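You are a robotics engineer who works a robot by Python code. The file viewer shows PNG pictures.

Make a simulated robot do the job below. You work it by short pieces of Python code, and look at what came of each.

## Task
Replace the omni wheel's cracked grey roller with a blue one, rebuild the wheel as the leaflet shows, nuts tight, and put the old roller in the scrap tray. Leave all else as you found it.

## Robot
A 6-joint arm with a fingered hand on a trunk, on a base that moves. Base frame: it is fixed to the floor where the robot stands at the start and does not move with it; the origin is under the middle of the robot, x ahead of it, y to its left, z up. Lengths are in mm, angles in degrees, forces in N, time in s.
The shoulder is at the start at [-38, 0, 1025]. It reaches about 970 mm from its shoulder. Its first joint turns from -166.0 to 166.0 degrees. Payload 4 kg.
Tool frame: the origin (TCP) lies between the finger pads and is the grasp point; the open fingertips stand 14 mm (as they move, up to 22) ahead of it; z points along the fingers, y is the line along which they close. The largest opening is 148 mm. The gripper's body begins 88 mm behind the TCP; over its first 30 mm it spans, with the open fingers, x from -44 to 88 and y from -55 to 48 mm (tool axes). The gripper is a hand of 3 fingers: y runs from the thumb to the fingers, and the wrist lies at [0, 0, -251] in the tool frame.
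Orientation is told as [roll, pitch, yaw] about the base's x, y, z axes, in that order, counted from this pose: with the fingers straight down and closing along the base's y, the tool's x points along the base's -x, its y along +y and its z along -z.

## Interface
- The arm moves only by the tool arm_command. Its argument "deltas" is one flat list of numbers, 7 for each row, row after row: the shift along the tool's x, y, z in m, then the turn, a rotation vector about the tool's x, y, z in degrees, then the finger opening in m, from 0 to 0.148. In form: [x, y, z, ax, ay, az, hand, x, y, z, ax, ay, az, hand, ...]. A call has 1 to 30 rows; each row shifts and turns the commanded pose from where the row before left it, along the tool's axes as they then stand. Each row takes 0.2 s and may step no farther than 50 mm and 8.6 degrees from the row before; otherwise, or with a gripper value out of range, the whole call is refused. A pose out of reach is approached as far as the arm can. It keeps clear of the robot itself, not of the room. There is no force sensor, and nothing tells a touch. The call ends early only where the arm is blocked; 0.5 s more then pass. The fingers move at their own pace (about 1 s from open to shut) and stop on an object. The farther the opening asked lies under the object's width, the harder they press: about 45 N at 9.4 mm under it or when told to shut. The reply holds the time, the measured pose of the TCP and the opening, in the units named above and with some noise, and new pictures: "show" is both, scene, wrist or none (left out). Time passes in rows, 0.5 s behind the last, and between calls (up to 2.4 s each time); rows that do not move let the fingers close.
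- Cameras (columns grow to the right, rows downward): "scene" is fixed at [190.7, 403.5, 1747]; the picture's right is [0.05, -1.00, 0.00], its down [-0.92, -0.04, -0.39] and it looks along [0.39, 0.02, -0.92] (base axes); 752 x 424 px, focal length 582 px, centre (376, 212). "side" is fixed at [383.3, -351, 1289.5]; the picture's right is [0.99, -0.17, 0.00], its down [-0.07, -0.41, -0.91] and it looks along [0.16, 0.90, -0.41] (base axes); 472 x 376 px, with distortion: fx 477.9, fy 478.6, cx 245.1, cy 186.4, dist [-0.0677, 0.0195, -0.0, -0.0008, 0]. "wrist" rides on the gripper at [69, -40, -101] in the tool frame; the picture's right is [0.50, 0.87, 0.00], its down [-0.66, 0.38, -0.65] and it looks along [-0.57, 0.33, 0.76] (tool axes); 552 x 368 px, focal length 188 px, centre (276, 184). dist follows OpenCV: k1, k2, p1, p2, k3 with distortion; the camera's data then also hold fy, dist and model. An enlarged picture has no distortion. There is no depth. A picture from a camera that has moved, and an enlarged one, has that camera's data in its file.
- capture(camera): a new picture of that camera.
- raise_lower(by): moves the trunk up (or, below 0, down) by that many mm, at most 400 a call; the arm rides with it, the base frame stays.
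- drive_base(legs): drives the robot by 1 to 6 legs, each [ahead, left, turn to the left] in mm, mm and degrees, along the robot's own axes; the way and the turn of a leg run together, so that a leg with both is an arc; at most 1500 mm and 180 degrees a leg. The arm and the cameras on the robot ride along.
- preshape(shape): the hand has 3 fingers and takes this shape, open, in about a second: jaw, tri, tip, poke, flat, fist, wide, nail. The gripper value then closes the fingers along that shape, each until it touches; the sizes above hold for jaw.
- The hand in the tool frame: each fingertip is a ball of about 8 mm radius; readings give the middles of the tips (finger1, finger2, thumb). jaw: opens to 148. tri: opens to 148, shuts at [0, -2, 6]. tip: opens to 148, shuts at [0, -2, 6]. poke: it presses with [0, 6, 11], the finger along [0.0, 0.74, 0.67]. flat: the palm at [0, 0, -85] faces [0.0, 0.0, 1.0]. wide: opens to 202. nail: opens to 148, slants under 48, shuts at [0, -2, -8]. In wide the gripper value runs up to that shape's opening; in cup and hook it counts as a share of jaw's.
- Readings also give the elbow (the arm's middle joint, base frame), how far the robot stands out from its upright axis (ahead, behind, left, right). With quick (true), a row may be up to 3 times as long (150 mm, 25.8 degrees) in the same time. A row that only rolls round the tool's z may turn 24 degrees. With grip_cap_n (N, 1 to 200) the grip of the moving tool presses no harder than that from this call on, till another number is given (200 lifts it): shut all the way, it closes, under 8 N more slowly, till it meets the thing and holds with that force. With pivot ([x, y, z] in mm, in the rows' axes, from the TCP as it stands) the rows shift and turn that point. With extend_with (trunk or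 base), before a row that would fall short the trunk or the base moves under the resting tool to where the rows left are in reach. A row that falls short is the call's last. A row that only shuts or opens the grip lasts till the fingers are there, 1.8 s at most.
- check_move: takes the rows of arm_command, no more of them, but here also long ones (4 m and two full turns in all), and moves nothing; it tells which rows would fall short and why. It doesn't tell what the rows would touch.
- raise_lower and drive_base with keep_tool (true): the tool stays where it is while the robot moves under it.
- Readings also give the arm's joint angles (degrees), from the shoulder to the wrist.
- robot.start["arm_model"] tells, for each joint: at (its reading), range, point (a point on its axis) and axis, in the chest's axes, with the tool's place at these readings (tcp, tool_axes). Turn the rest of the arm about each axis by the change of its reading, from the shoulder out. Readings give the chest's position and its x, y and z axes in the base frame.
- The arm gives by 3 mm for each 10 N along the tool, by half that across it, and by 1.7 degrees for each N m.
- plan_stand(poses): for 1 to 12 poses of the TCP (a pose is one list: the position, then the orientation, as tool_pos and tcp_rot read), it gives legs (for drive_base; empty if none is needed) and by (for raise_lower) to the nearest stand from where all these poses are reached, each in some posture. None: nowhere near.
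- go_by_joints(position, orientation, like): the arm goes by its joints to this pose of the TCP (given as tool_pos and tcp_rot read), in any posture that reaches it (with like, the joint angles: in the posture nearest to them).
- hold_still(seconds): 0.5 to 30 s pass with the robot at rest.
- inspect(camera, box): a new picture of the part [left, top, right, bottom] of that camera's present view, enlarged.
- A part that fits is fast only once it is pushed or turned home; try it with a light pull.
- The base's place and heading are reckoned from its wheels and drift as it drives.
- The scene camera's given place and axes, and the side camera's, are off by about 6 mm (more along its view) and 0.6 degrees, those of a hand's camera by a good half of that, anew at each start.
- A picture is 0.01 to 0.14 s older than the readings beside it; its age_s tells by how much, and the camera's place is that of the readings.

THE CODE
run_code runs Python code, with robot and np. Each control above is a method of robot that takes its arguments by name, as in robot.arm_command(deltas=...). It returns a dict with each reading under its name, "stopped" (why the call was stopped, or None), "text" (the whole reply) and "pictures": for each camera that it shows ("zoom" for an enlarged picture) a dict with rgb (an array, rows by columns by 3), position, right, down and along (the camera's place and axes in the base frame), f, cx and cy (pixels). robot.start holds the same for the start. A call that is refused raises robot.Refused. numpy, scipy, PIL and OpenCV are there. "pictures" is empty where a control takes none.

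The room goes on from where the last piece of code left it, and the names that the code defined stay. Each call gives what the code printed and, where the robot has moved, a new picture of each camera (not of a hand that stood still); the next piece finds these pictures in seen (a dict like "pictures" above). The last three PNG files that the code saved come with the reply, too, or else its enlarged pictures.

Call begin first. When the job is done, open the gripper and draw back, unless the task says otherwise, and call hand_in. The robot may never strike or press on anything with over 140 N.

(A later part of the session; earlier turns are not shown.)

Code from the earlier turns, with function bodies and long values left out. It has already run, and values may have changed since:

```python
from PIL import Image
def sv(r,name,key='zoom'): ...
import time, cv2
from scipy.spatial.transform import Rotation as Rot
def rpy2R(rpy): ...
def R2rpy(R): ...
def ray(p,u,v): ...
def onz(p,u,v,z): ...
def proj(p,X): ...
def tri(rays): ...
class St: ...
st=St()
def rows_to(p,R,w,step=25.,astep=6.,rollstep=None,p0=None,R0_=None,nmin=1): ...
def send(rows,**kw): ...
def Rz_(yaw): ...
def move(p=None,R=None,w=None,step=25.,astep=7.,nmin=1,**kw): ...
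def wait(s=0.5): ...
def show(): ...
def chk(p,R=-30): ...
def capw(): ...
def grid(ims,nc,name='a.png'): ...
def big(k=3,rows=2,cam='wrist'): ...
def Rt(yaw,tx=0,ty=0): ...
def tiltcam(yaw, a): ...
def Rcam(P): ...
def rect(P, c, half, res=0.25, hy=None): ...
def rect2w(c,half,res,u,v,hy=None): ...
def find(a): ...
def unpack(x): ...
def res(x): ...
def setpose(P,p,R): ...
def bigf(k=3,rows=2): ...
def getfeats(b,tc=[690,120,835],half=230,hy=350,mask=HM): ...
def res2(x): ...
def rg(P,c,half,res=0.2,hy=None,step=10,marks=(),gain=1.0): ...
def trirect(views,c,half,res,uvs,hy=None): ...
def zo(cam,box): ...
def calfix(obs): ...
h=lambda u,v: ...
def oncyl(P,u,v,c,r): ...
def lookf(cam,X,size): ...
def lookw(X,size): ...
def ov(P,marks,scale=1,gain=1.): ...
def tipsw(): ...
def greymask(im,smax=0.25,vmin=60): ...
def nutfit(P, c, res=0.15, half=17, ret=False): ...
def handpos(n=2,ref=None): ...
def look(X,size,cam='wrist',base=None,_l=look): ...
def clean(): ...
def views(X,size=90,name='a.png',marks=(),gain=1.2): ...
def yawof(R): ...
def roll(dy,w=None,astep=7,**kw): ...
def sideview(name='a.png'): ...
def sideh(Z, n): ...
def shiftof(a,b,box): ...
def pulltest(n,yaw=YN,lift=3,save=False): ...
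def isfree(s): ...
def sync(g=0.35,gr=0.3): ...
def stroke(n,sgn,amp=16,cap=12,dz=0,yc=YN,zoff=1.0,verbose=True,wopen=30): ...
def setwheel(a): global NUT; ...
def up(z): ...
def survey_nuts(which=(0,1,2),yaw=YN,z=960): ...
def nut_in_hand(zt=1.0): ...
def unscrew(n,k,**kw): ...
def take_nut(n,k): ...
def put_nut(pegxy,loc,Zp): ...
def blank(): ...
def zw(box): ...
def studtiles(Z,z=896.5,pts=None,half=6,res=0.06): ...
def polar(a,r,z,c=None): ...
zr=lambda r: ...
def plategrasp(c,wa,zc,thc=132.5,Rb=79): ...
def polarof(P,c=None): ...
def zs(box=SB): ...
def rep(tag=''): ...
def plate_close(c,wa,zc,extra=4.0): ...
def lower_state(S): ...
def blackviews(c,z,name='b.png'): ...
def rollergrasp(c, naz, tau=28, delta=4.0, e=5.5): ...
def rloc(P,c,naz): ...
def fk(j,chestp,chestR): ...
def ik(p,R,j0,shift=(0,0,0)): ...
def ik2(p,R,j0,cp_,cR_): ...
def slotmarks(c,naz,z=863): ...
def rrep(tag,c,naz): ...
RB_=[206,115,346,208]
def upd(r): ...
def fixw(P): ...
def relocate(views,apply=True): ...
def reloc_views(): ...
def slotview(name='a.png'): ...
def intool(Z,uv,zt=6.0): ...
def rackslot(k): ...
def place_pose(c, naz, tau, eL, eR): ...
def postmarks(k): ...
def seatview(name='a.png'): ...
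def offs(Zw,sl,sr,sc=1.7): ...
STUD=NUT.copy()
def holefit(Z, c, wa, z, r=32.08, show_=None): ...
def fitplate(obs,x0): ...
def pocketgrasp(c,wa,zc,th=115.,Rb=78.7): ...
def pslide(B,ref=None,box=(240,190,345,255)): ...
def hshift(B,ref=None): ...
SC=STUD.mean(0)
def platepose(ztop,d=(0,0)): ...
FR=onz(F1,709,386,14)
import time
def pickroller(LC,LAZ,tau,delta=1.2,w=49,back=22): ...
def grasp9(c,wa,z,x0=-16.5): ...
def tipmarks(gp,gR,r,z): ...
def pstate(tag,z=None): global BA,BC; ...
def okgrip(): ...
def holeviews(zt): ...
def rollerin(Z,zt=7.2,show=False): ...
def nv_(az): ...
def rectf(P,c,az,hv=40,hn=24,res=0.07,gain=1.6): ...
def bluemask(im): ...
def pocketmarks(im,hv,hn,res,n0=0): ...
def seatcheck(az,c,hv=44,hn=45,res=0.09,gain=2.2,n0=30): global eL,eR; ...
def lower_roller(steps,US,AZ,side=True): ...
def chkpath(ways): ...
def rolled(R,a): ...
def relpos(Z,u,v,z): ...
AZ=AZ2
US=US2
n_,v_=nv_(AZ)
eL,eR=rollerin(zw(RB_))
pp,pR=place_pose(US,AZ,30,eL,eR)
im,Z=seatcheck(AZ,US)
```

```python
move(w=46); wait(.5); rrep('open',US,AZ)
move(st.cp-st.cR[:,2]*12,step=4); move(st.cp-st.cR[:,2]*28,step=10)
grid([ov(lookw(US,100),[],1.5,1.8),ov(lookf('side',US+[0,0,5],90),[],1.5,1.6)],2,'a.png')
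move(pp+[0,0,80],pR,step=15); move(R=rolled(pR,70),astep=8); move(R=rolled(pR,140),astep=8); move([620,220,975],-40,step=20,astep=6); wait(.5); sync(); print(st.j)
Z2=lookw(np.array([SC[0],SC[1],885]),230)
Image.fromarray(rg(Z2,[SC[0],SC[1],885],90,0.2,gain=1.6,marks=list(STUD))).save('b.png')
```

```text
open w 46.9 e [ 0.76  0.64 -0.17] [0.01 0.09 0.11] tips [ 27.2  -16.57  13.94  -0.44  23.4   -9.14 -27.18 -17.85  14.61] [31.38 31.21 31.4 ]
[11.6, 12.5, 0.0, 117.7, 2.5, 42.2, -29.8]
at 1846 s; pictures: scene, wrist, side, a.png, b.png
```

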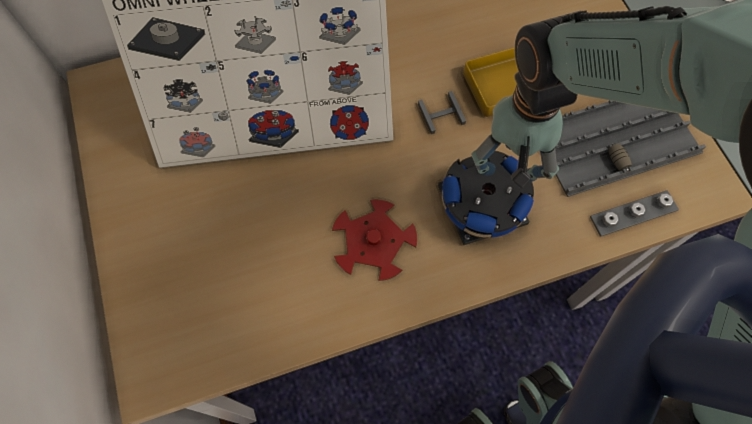

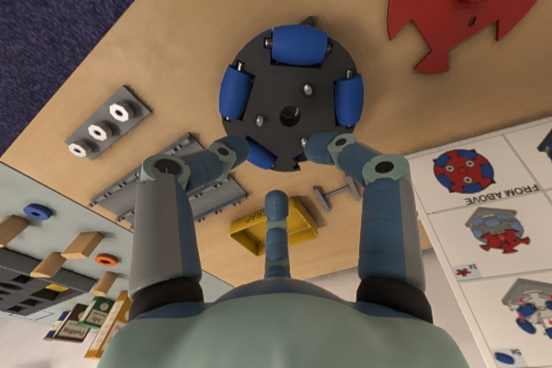

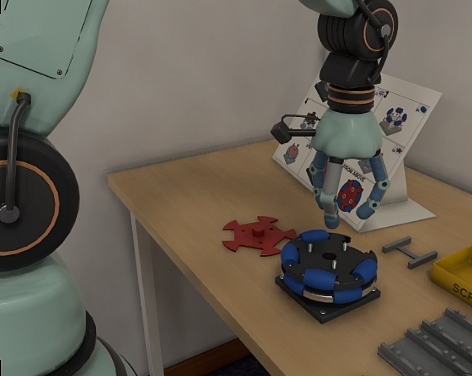

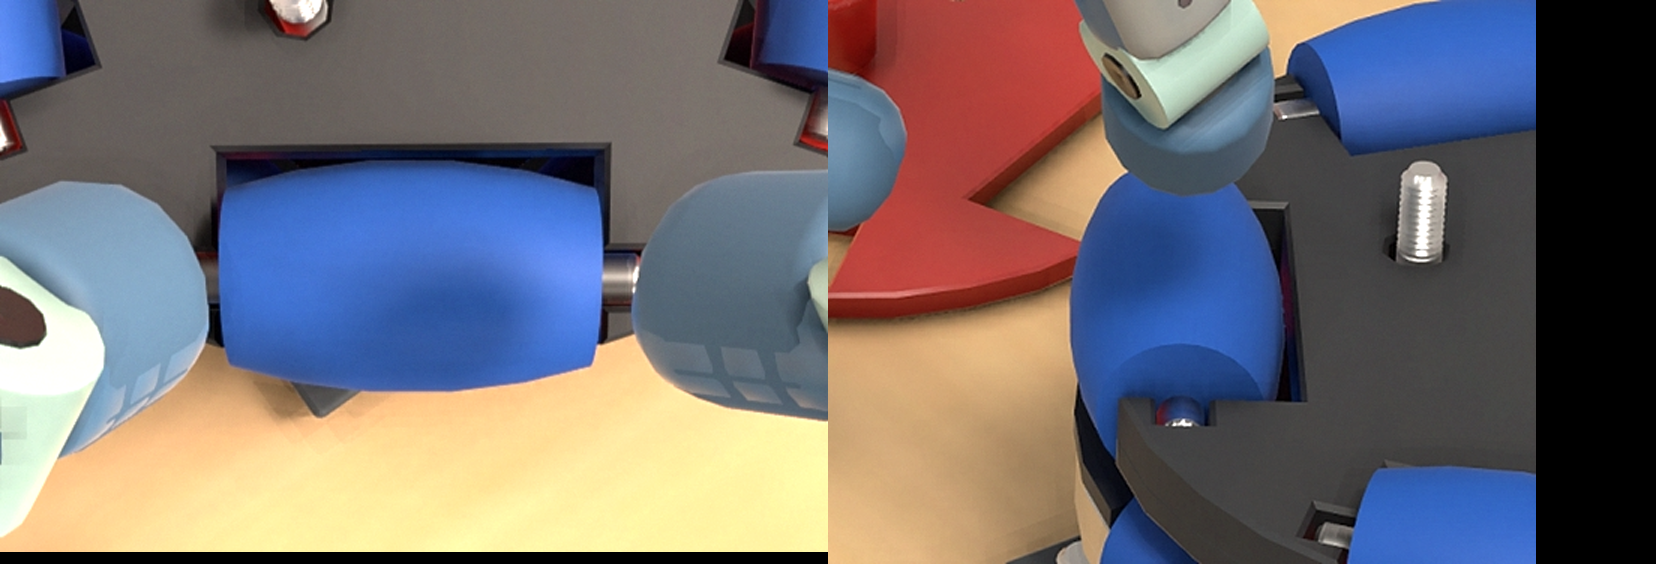

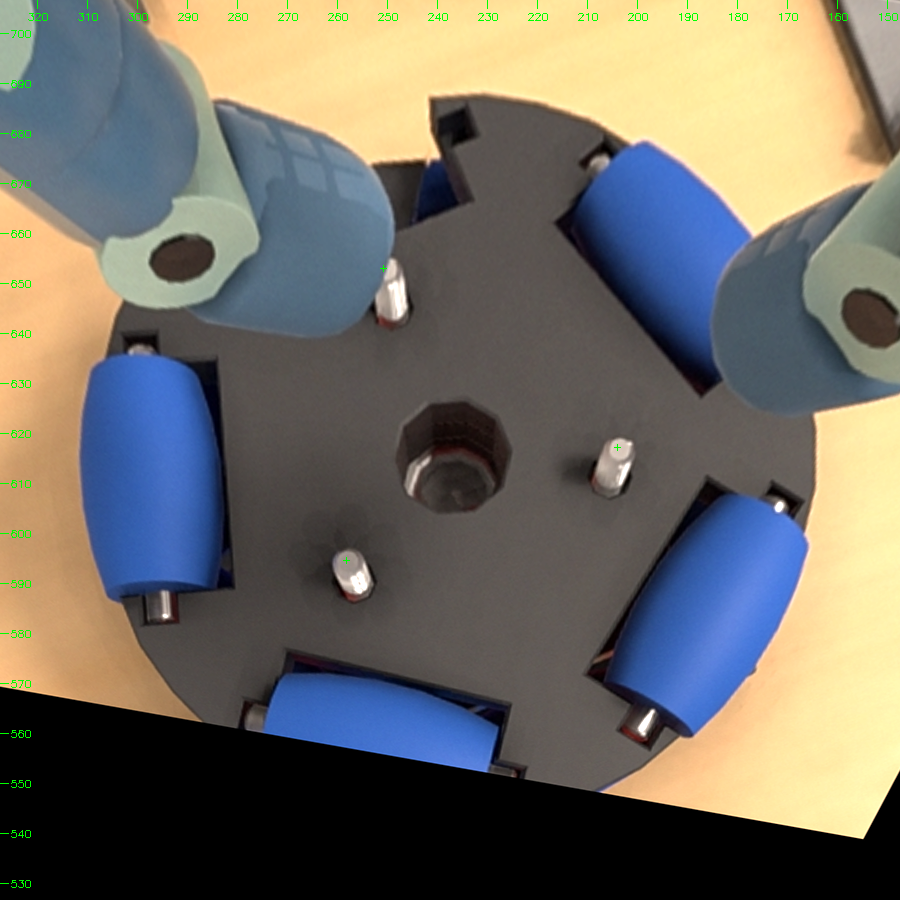

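```python
ways=[([480,400,990],-20),([300,520,990],10),([110,480,960],43)]
print(chkpath(ways))
for p,y in ways: move(p,y,w=60,step=25)
wait(.5)
print({k:v for k,v in st.r.items() if k not in('pictures','text')})
b=bigf(3,2); Image.fromarray(np.clip(b['rgb']*1.3,0,255).astype(np.uint8)).save('a.png')
```

```text
would fall short: row 3 (row 3: the arm would meet the robot's body; short by 121.0 mm and 20.0 degrees; no clear posture reaches the last pose from here; it does with the base -100.0 mm ahead and 0.0 to the left; it does with the tool turned by [-11.0, -10.0, 0.0] degrees about the base axes; with extend_with the robot looks for a place from which the rows are in reach)
{'stopped': None, 'time': 1852.2, 'tool_pos': [229.7, 503.7, 978.6], 'tcp_rot': [-0.1, 0.1, 22.2], 'grip_width': 60.4, 'shape': 'jaw', 'fingertips': [[33.1, 18.7, 6.0], [-32.6, 19.3, 6.5], [-0.4, -37.2, 5.8]], 'joint angles': [-58.1, 18.1, 0.0, 113.2, -9.5, 45.0, -13.9], 'elbow': [260.9, 235.1, 1448.1], 'trunk travel left (down, up)': [-269.0, 48.0], 'robot x, y, heading': [251.8, 73.5, 33.7], 'stands out': [295.0, 282.0, 430.0, 260.0], 'chest position': [203.0, 42.0, 1123.8], 'chest axes': [[0.8243, 0.5489, -0.1386], [-0.5542, 0.8324, 0.0], [0.1154, 0.0768, 0.9903]]}
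at 1852 s; pictures: scene, wrist, side, a.png
```

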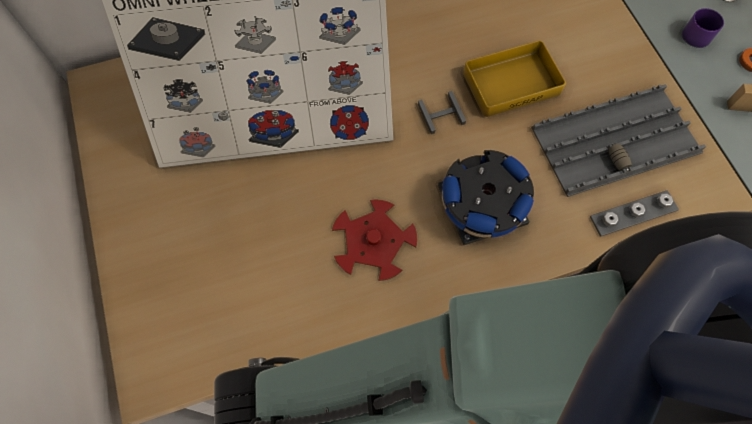

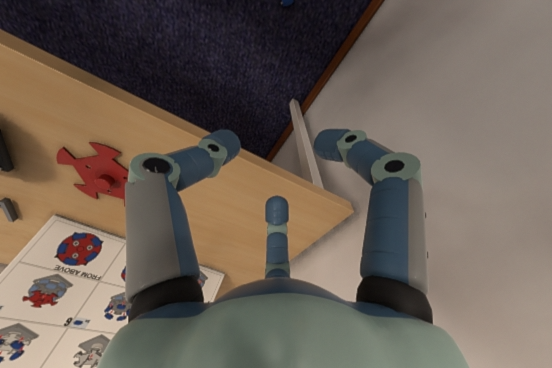

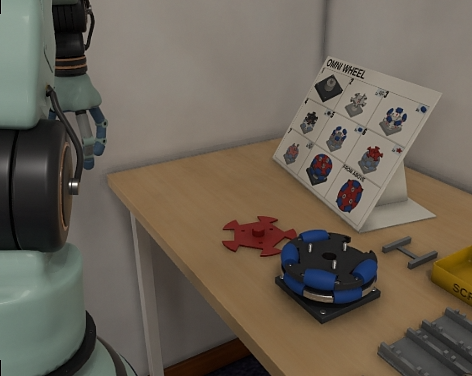

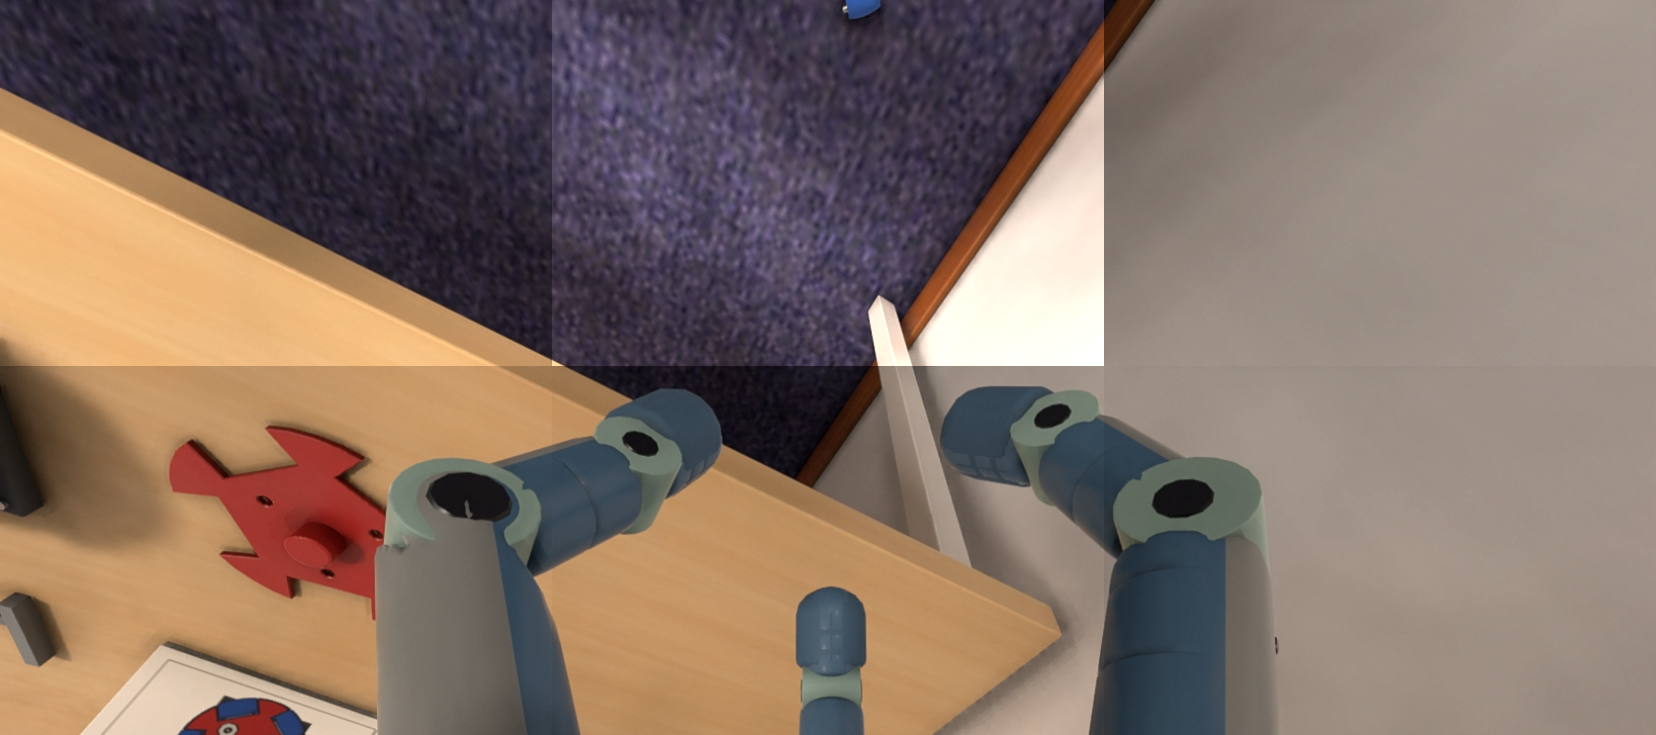

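```python
def anchor():
    st.cp=st.p.copy(); st.cR=st.R.copy()
anchor()
_send0=send
def send(rows,**kw):
    r=_send0(rows,**kw)
    if np.linalg.norm(st.p-st.cp)>20 or np.linalg.norm(Rot.from_matrix(st.R@st.cR.T).as_rotvec(degrees=True))>6:
        print('SHORT',st.p,st.cp,r['text'][:400]); anchor(); raise RuntimeError('short')
    return r
r=upd(robot.raise_lower(by=-68)); anchor()
print({k:v for k,v in st.r.items() if k not in('pictures','text')})
hd=np.radians(33.7); ch=np.array(st.r['chest position'])
def ok(az,d,z,yawoff=0):
    a=hd+np.radians(az); r=robot.plan_stand(poses=[[float(ch[0]+d*np.cos(a)),float(ch[1]+d*np.sin(a)),float(z),0,0,float(33.7+az-30+yawoff)]]); return r['legs'] is not None and len(r['legs'])==0
t0=time.time()
for az in (-90,-70,-50,-30,0,30,50,70):
    print(az,[''.join('x' if ok(az,d,z) else '.' for z in (60,40,21)) for d in (300,340,380,420,460)],round(time.time()-t0))
```

```text
{'stopped': None, 'time': 1853.6, 'tool_pos': [230.2, 504.0, 912.6], 'tcp_rot': [0.0, 0.1, 22.2], 'grip_width': 60.4, 'shape': 'jaw', 'fingertips': [[33.1, 18.7, 6.0], [-32.6, 19.3, 6.5], [-0.4, -37.2, 5.8]], 'joint angles': [-57.6, 17.1, 0.0, 111.8, -11.9, 46.2, -13.0], 'elbow': [269.8, 233.9, 1378.3], 'trunk travel left (down, up)': [-201.0, 116.0], 'robot x, y, heading': [251.9, 73.6, 33.7], 'stands out': [295.0, 308.0, 429.0, 260.0], 'chest position': [194.2, 37.4, 1054.6], 'chest axes': [[0.8189, 0.5453, -0.1789], [-0.5542, 0.8324, 0.0], [0.149, 0.0992, 0.9839]]}
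-90 ['...', 'xx.', 'x..', 'x..', '...'] 5
-70 ['...', 'xxx', 'xx.', 'x..', '...'] 9
-50 ['...', '...', 'xxx', 'xx.', '...'] 14
-30 ['...', '...', 'xxx', 'xx.', 'x..'] 18
0 ['...', '...', 'xxx', 'xxx', 'x..'] 23
30 ['...', '...', 'xxx', 'xx.', 'x..'] 27
50 ['...', '...', 'xxx', 'xx.', '...'] 32
70 ['...', 'xxx', 'xx.', 'x..', '...'] 36
at 1854 s; pictures: scene, wrist, side
```

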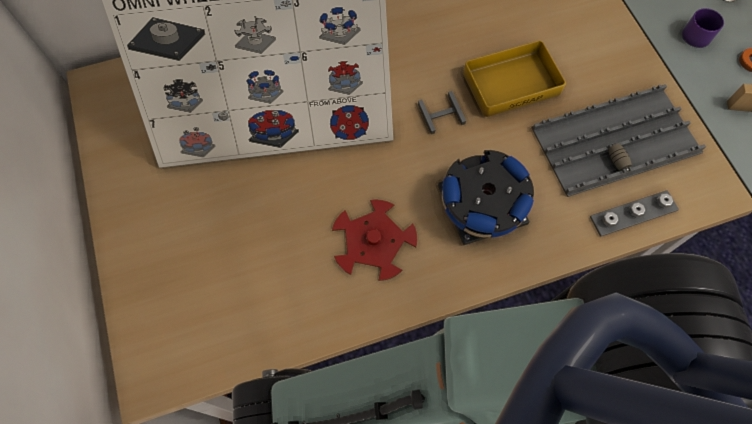

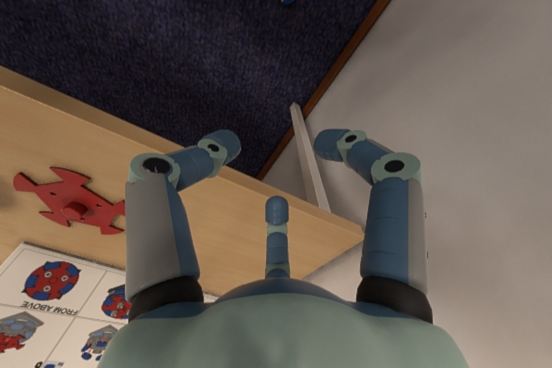

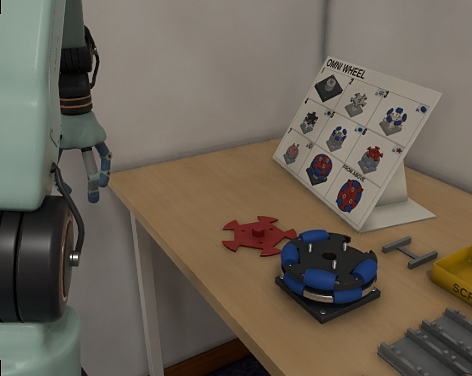

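```python
for d in (360,370,380,390,400,410,420): print(d,''.join('x' if ok(0,d,z) else '.' for z in (60,30,21,15,10,5)))
Rl=tiltcam(150,-28); print(Rl@np.array([-0.57,0.33,0.76]))
ways=[([250,520,980],85),([240,520,1000],Rl)]
t=chkpath(ways); print(t)
if t.startswith('every'):
    for p,y in ways: move(p,y,w=148,step=25,astep=8)
    wait(.5); P=fixw(capw()); Image.fromarray(cv2.resize(np.clip(P['rgb']*1.4,0,255).astype(np.uint8),None,fx=2.5,fy=2.5,interpolation=cv2.INTER_CUBIC)).save('a.png'); PB=P
```

```text
360 ......
370 xxxxxx
380 xxxxxx
390 xxxxxx
400 xxxxx.
410 xxxx..
420 xxx...
[-0.94 -0.   -0.36]
every row is in reach
at 1858 s; pictures: scene, wrist, side, a.png
```

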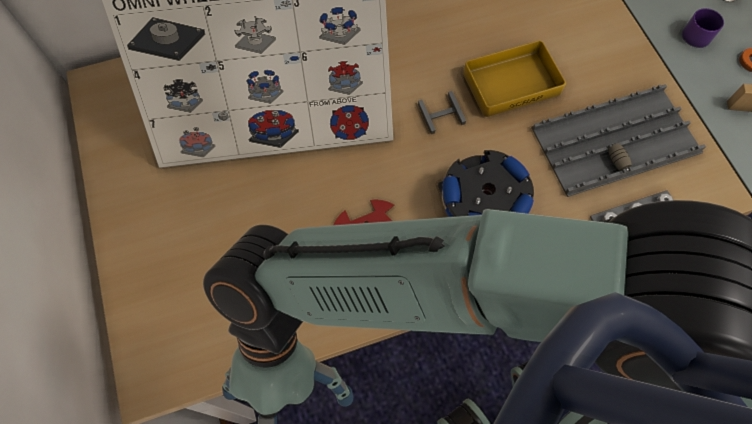

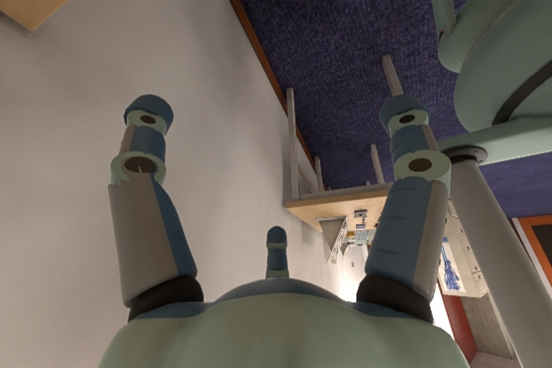

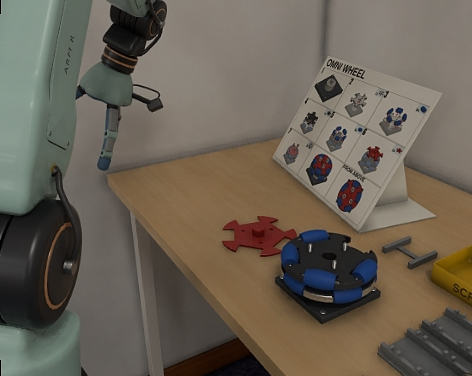

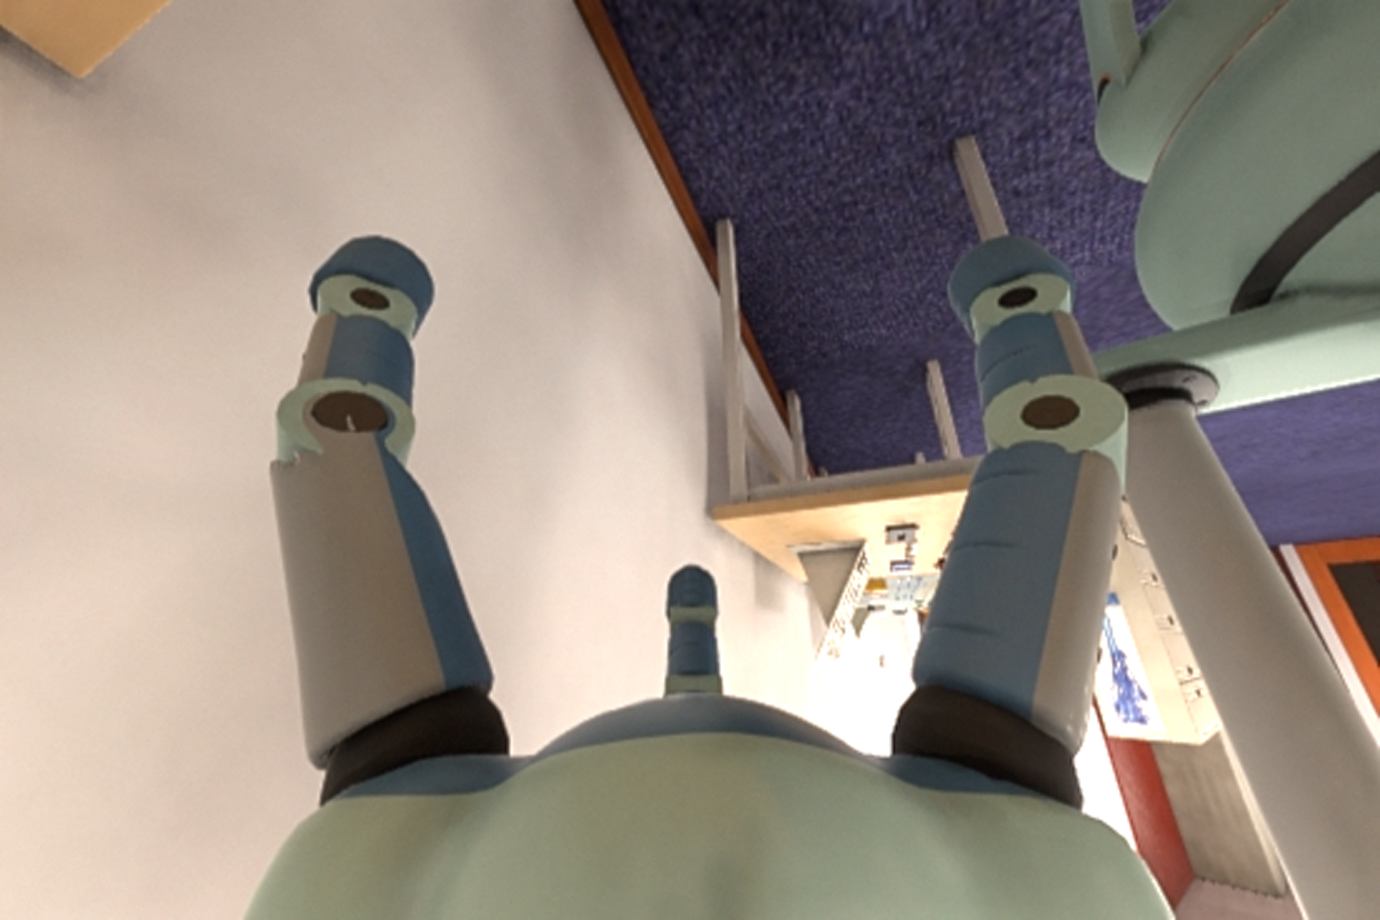

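```python
for nm,uv,z in (('leg a',(725,222),0),('leg b',(965,140),0),('corner',(712,515),820),('edge',(965,488),820)): print(nm,onz(PB,uv[0]/2.5,uv[1]/2.5,z))
ways=[([260,520,1020],85),([440,420,1030],20),([540,270,1030],-10)]
t=chkpath(ways); print(t); assert t.startswith('every')
for p,y in ways: move(p,y,w=60,step=25,astep=8)
HOME_BASE=np.array(st.r['robot x, y, heading']); print(HOME_BASE, st.r['stands out'], st.j)
def drive(legs):
    r=robot.drive_base(legs=legs); upd(r); anchor(); print(r['stopped'],r['robot x, y, heading'],r['stands out'],st.p); return r
r=drive([[-108,99,0]])
```

```text
leg a [-570.89  421.75    0.  ]
leg b [-367.42 -110.11    0.  ]
corner [-511.77  488.36  820.  ]
edge [-379.36   77.01  820.  ]
every row is in reach
[251.8  73.5  33.7] [416.0, 309.0, 382.0, 260.0] [-1.3, -7.2, 0.0, 115.7, -1.1, 60.9, -43.5]
None [105.0, 98.5, 33.4] [417.0, 308.0, 381.0, 260.0] [ 390.21  290.13 1036.43]
at 1866 s; pictures: scene, wrist, side
```

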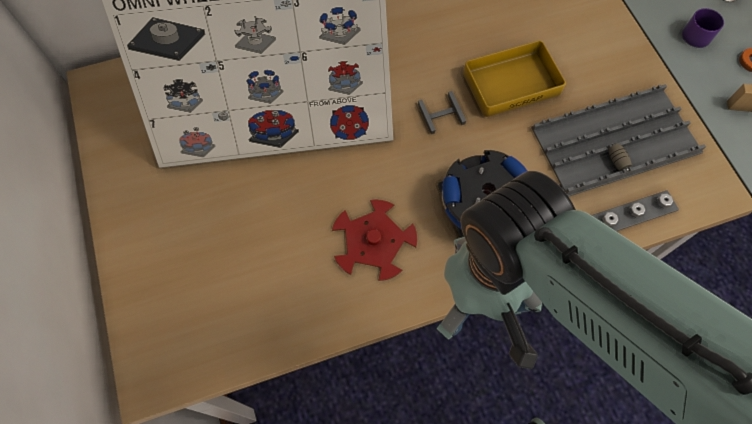

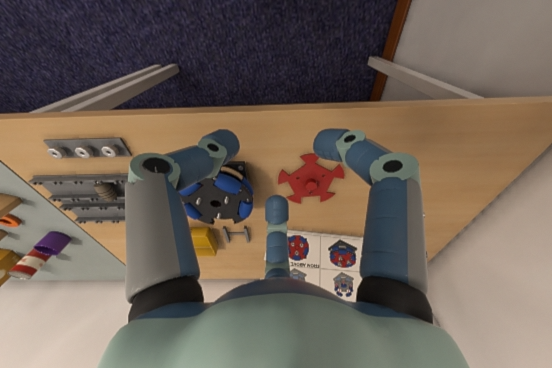

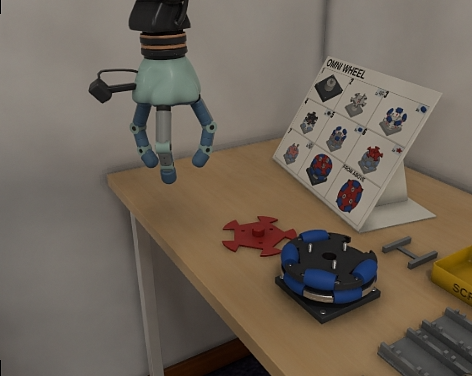

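```python
r=drive([[0,0,58.3]])
print(R2rpy(st.R), st.r['chest position'])
Rd=tiltcam(yawof(st.R),25); t=chk(st.cp+[0,-10,-60],Rd); print(t)
if t.startswith('every'):
    move(st.cp+[0,-10,-60],Rd,w=148); wait(.5)
Zf=lookw(FR,500); Image.fromarray(ov(Zf,[FR],2,1.3)).save('a.png')
```

```text
None [103.5, 98.1, 90.2] [416.0, 309.0, 382.0, 260.0] [ 100.56  440.02 1035.63]
[-0.4  -0.9  45.58] [106.7, 28.4, 1054.6]
every row is in reach
at 1871 s; pictures: scene, wrist, side, a.png
```

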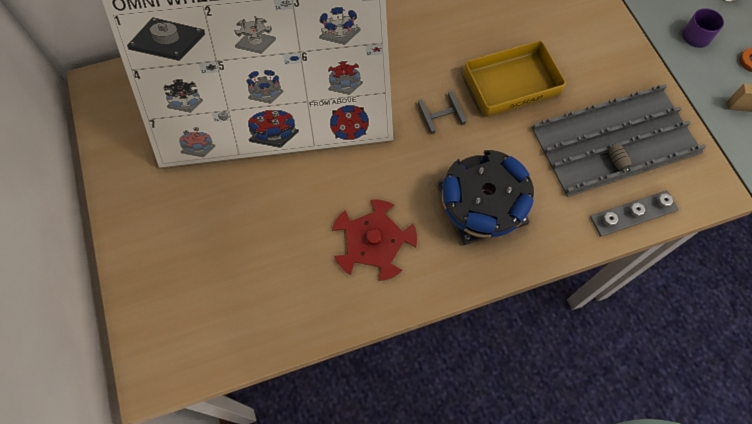

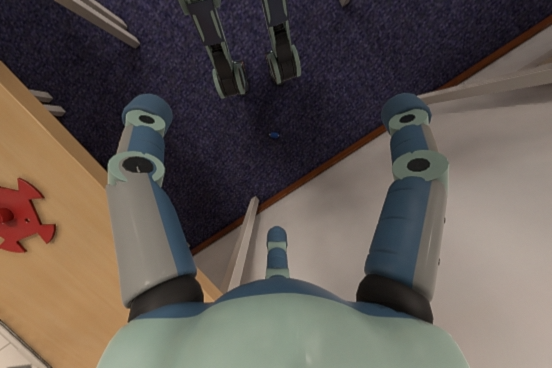

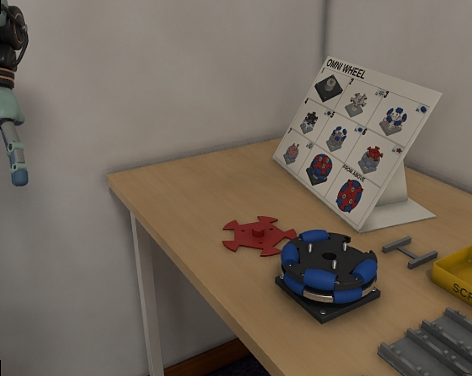

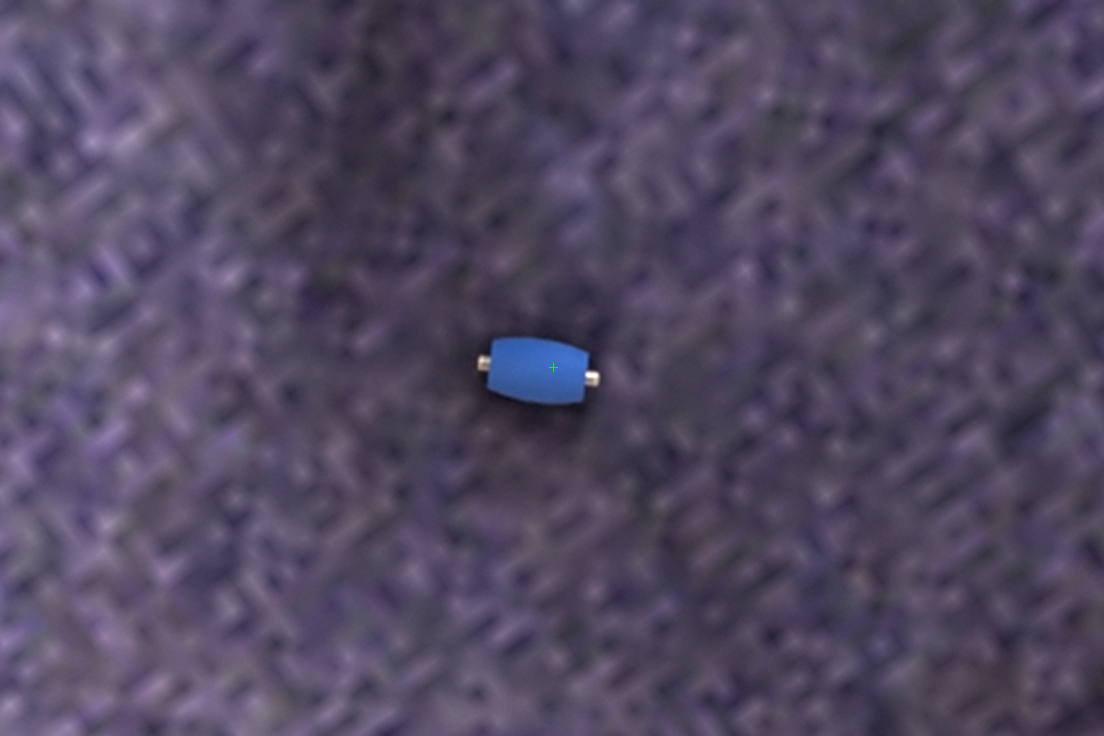

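```python
a_=onz(Zf,477/2,362/2,14.2); b_=onz(Zf,600/2,380/2,14.2); FR2=(a_+b_)/2; print(FR2,np.linalg.norm(a_-b_)); FAZ=np.degrees(np.arctan2(*(b_-a_)[1::-1]))-90; print(FAZ)
FY=FAZ-30
move([103,490,950],FY,w=70,astep=7)
for k in range(2):
    r=upd(robot.raise_lower(by=-100)); anchor(); print(r['stopped'],st.p,r['stands out'],r['chest position'],r['trunk travel left (down, up)'],st.j)
ways=[([103,510,z],FY) for z in (650,500,350,200)]+[([FR2[0],FR2[1]+30,110],FY),([FR2[0],FR2[1],60],FY),([FR2[0],FR2[1]-5,20],FY)]
print(chkpath(ways))
```

```text
[102.87 419.37  14.2 ] 57.01683080035507
67.20828834632536
None [102.28 491.42 850.63] [468.0, 317.0, 382.0, 260.0] [106.3, 34.9, 956.6] [-101.0, 216.0] [-0.5, 3.6, 0.0, 114.7, -0.3, 49.2, -36.4]
None [103.38 488.82 751.83] [467.0, 307.0, 382.0, 260.0] [106.3, 54.9, 858.4] [-1.0, 316.0] [-0.5, -0.7, 0.0, 118.7, -0.4, 47.8, -36.3]
would fall short: row 7 (row 7: the arm would meet the robot's body; short by 30.0 mm and 0.0 degrees; no clear posture reaches the last pose from here; with extend_with the robot looks for a place from which the rows are in reach)
at 1876 s; pictures: scene, wrist, side
```

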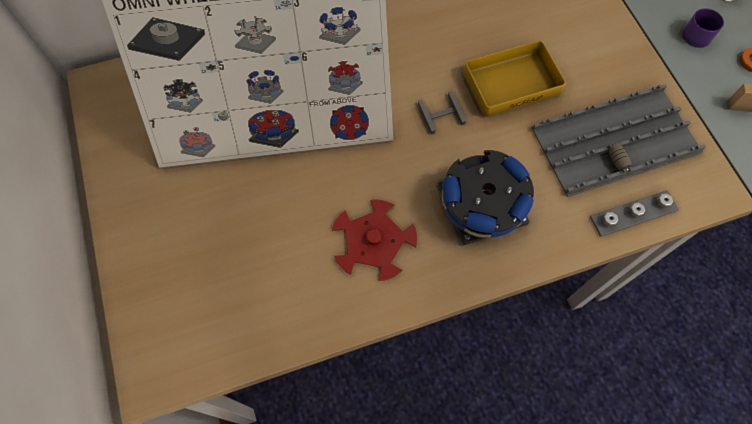

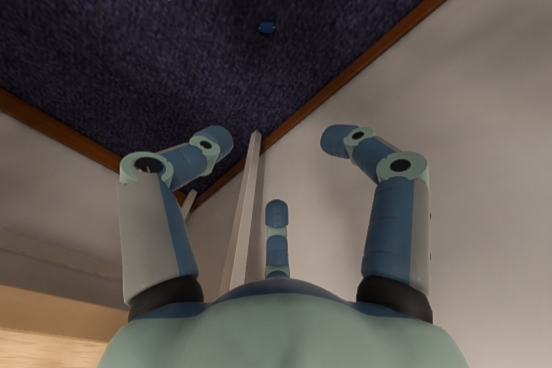

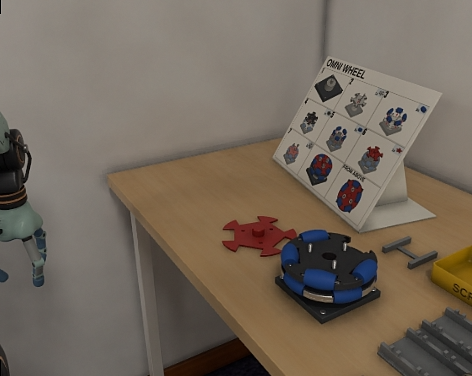

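```python
def reach(y,z,R,x=103):
    t=chkpath([([103,510,500],FY),([103,510,200],FY),([x,max(y,450),110],R),([x,y,z],R)]); return t
for y in (414,424,434,444,454,464,474):
    t=reach(y,20.5,Rz_(FY)); print(y,t[:130])
for tau in (-10,-5,5,10):
    p,R,_=rollergrasp(FR2,FAZ,tau,1.0,5.3); print(tau,reach(p[1],p[2],R,p[0])[:130])
```

```text
414 would fall short: row 4 (row 4: the arm would meet the robot's body; short by 15.0 mm and 0.0 degrees; no clear posture reaches th
424 every row is in reach
434 every row is in reach
444 every row is in reach
454 every row is in reach
464 every row is in reach
474 every row is in reach
-10 would fall short: row 3, 4 (row 3: the arm can't take that pose from this posture; short by 99.0 mm and 10.0 degrees; no clear pos
-5 would fall short: row 4 (row 4: the arm would meet the robot's body; short by 27.0 mm and 0.0 degrees; no clear posture reaches th
5 every row is in reach
10 every row is in reach
at 1876 s; pictures: scene, wrist, side
```

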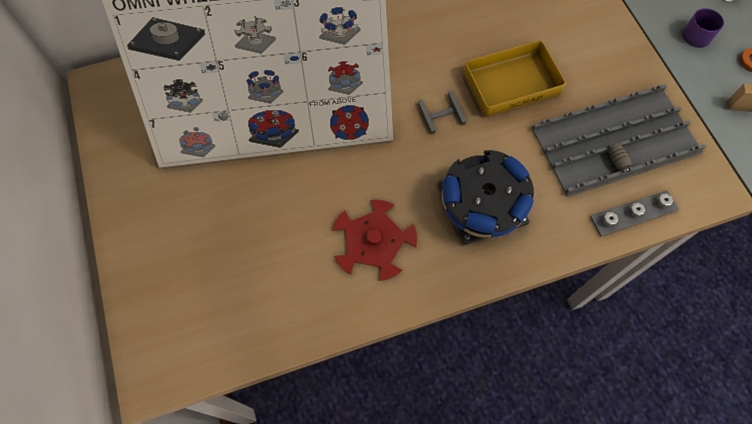

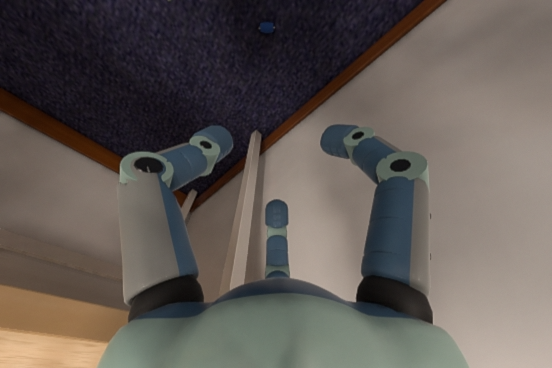

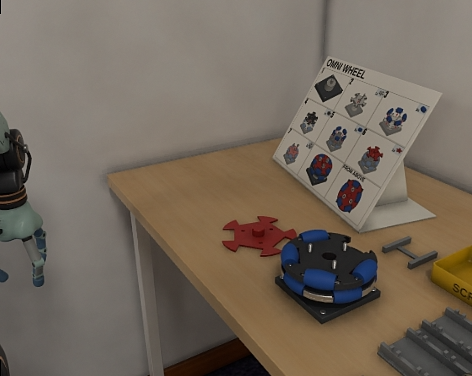

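```python
gp,gR,_=rollergrasp(FR2,FAZ,7,1.0,5.3)
for p,R in (([103,510,600],FY),([103,510,400],FY),([103,505,220],FY),([103,455,130],gR)):
    move(p,R,w=70,step=25); print(st.p,st.j,st.r['chest position'])
wait(.5); sync()
Za=lookw(FR2,110)
t=chk(gp-gR[:,2]*45,gR); print(t)
move(gp-gR[:,2]*45,gR,w=52,step=12); wait(.7); sync()
Zb=lookw(FR2,110)
grid([ov(Za,[FR2],1.5,1.3),ov(Zb,[FR2],1.5,1.3)],2,'a.png'); print(st.p-st.cp,st.j)
```

```text
[101.88 510.92 597.73] [-0.5, 19.6, 0.0, 120.0, -0.6, 26.6, -36.1] [106.3, 54.9, 858.4]
[101.38 510.12 397.53] [-0.5, 48.7, 0.0, 110.8, -2.2, 6.7, -34.4] [106.3, 54.9, 858.4]
[101.18 505.82 219.53] [-0.5, 75.5, 0.0, 89.0, -8.1, 1.7, -28.4] [106.3, 55.0, 858.4]
[103.86 454.52 127.53] [1.1, 89.9, 0.0, 74.9, 19.2, 8.3, -57.3] [106.3, 55.0, 858.4]
every row is in reach
[-0.28 -0.87 -0.08] [0.9, 100.3, 0.0, 65.7, 21.9, 7.2, -59.8]
at 1887 s; pictures: scene, wrist, side, a.png
```

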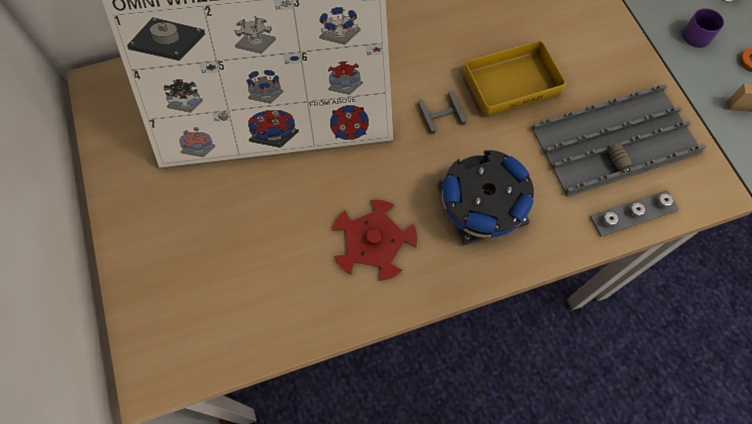

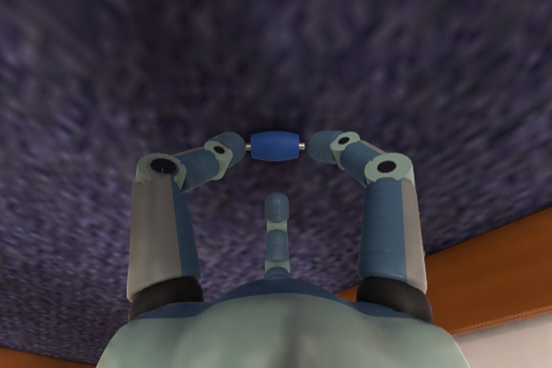

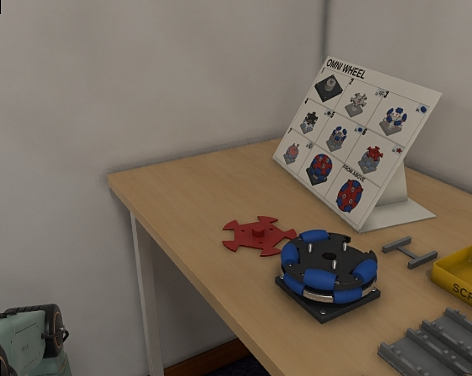

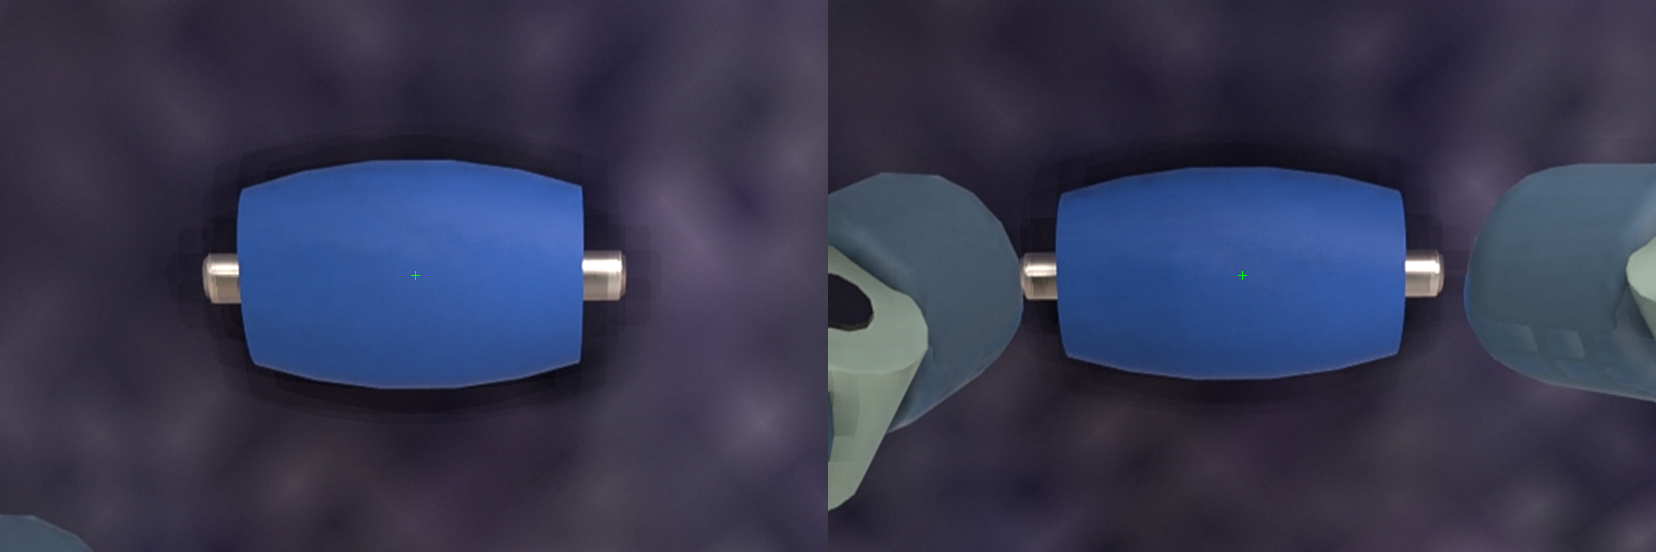

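```python
X,e_=tri([ray(Za,412/1.5,274/1.5),ray(Zb,403/1.5,273/1.5)]); print(X,e_)
a_=onz(Zb,(1019-828)/1.5,276/1.5,14.0); b_=onz(Zb,(1444-828)/1.5,274/1.5,14.0); print(np.linalg.norm(a_-b_),np.degrees(np.arctan2(*(b_-a_)[1::-1]))-90)
zf=float(np.clip((X[2]+14.0)/2,13,15.5))
FC=relpos(Zb,403/1.5,273/1.5,zf); FAZ=np.degrees(np.arctan2(*(b_-a_)[1::-1]))-90; print(FC)
gp,gR,_=rollergrasp(FC,FAZ,7,1.2,5.3); t=chk(gp-[0,0,1.5],gR); print(t)
assert t.startswith('every') and abs(X[2]-14)<4
R1_=pickroller(FC,FAZ,7,1.2,w=49,back=18); rollerin(R1_)
```

```text
[103.87 419.15  12.46] [np.float64(0.5021452222267917), np.float64(0.5021452222268101)]
56.396752943173546 67.24266936086909
[104.71 419.81  13.23]
every row is in reach
at w 48.3 e [-0.46  0.46 -0.49] [-0.26  0.36 -0.08] tips [ 28.51 -21.23   3.38   0.29  27.46  -3.54 -28.12 -22.18   1.95] [32.37 32.73 33.5 ]
1 w 34.2 e [-0.46  0.36 -0.59] [-0.26  0.36 -0.08] tips [ 21.78 -18.11   3.34   1.49  20.38  -2.03 -20.15 -16.8    2.69] [25.01 25.61 23.9 ]
3 w 33.7 e [-0.46  0.36 -0.59] [-0.26  0.36 -0.08] tips [ 21.52 -16.87   3.28  -0.79  19.58  -1.53 -20.15 -16.8    2.69] [24.15 24.78 23.9 ]
5 w 33.8 e [-0.46  0.36 -0.59] [-0.26  0.36 -0.08] tips [ 21.52 -16.87   3.28  -0.79  19.58  -1.53 -19.69 -15.52   3.23] [24.15 24.78 22.92]
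up3 w 33.8 e [-0.06  1.46 -1.09] [-0.26  0.36 -0.08] tips [ 21.58 -15.7    5.78  -0.73  20.75   0.97 -19.63 -14.35   5.73] [24.15 24.78 22.92]
roller px centre 282.8 233.9 len 243.8 dia 144.5 slope -1.2 deg
at 1895 s; pictures: scene, wrist, side, a.png
```

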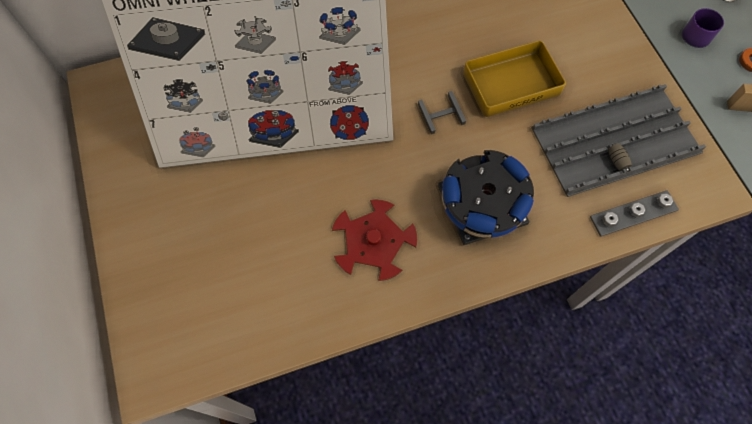

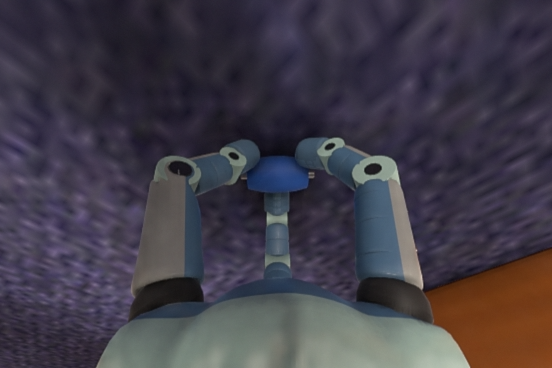

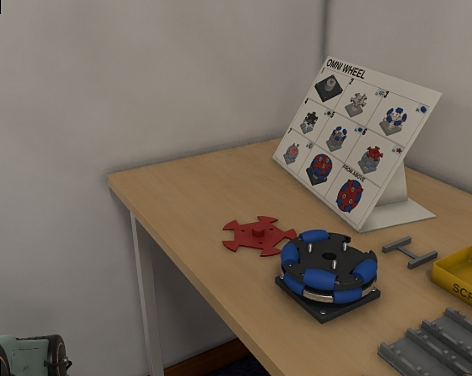

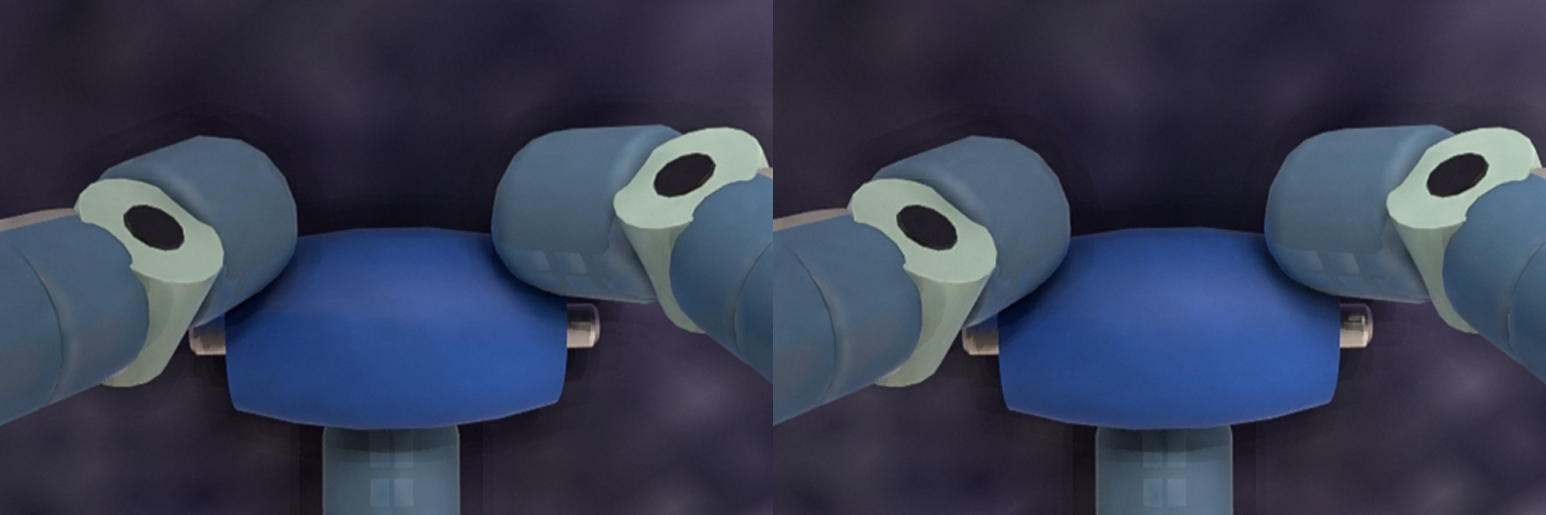

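```python
move(st.cp+[0,4,15],step=5); rollerin(zw(RB_)); wait(10); e0=rollerin(zw(RB_)); print(st.w)
ways=[([103,455,130],gR),([103,505,220],FY),([103,510,400],FY),([103,510,600],FY),([103,490,760],FY)]
t=chkpath(ways); print(t); assert t.startswith('every')
for p,R in ways:
    move(p,R,step=18,astep=3); e1=rollerin(zw(RB_)); print(st.p,st.w)
    if np.linalg.norm(e1[0]-e0[0])>2 or np.linalg.norm(e1[1]-e0[1])>2: print('moved'); break
```

```text
roller px centre 282.8 233.7 len 243.5 dia 144.5 slope -1.2 deg
roller px centre 283.4 232.2 len 243.6 dia 144.2 slope -1.2 deg
32.5
every row is in reach
roller px centre 284.0 234.1 len 242.7 dia 142.3 slope -0.7 deg
[102.86 453.82 129.73] 32.7
roller px centre 283.9 234.6 len 243.0 dia 143.3 slope -0.7 deg
[103.68 504.82 223.13] 32.7
roller px centre 283.9 234.5 len 241.7 dia 143.0 slope -0.8 deg
[104.38 508.62 401.43] 32.6
roller px centre 284.0 235.0 len 241.9 dia 142.0 slope -0.6 deg
[102.18 510.52 601.13] 32.6
roller px centre 284.0 235.5 len 241.7 dia 141.0 slope -0.5 deg
[102.98 491.92 761.13] 32.6
at 1917 s; pictures: scene, wrist, side, 3252_zoom.png, 3254_zoom.png, 3256_zoom.png
```

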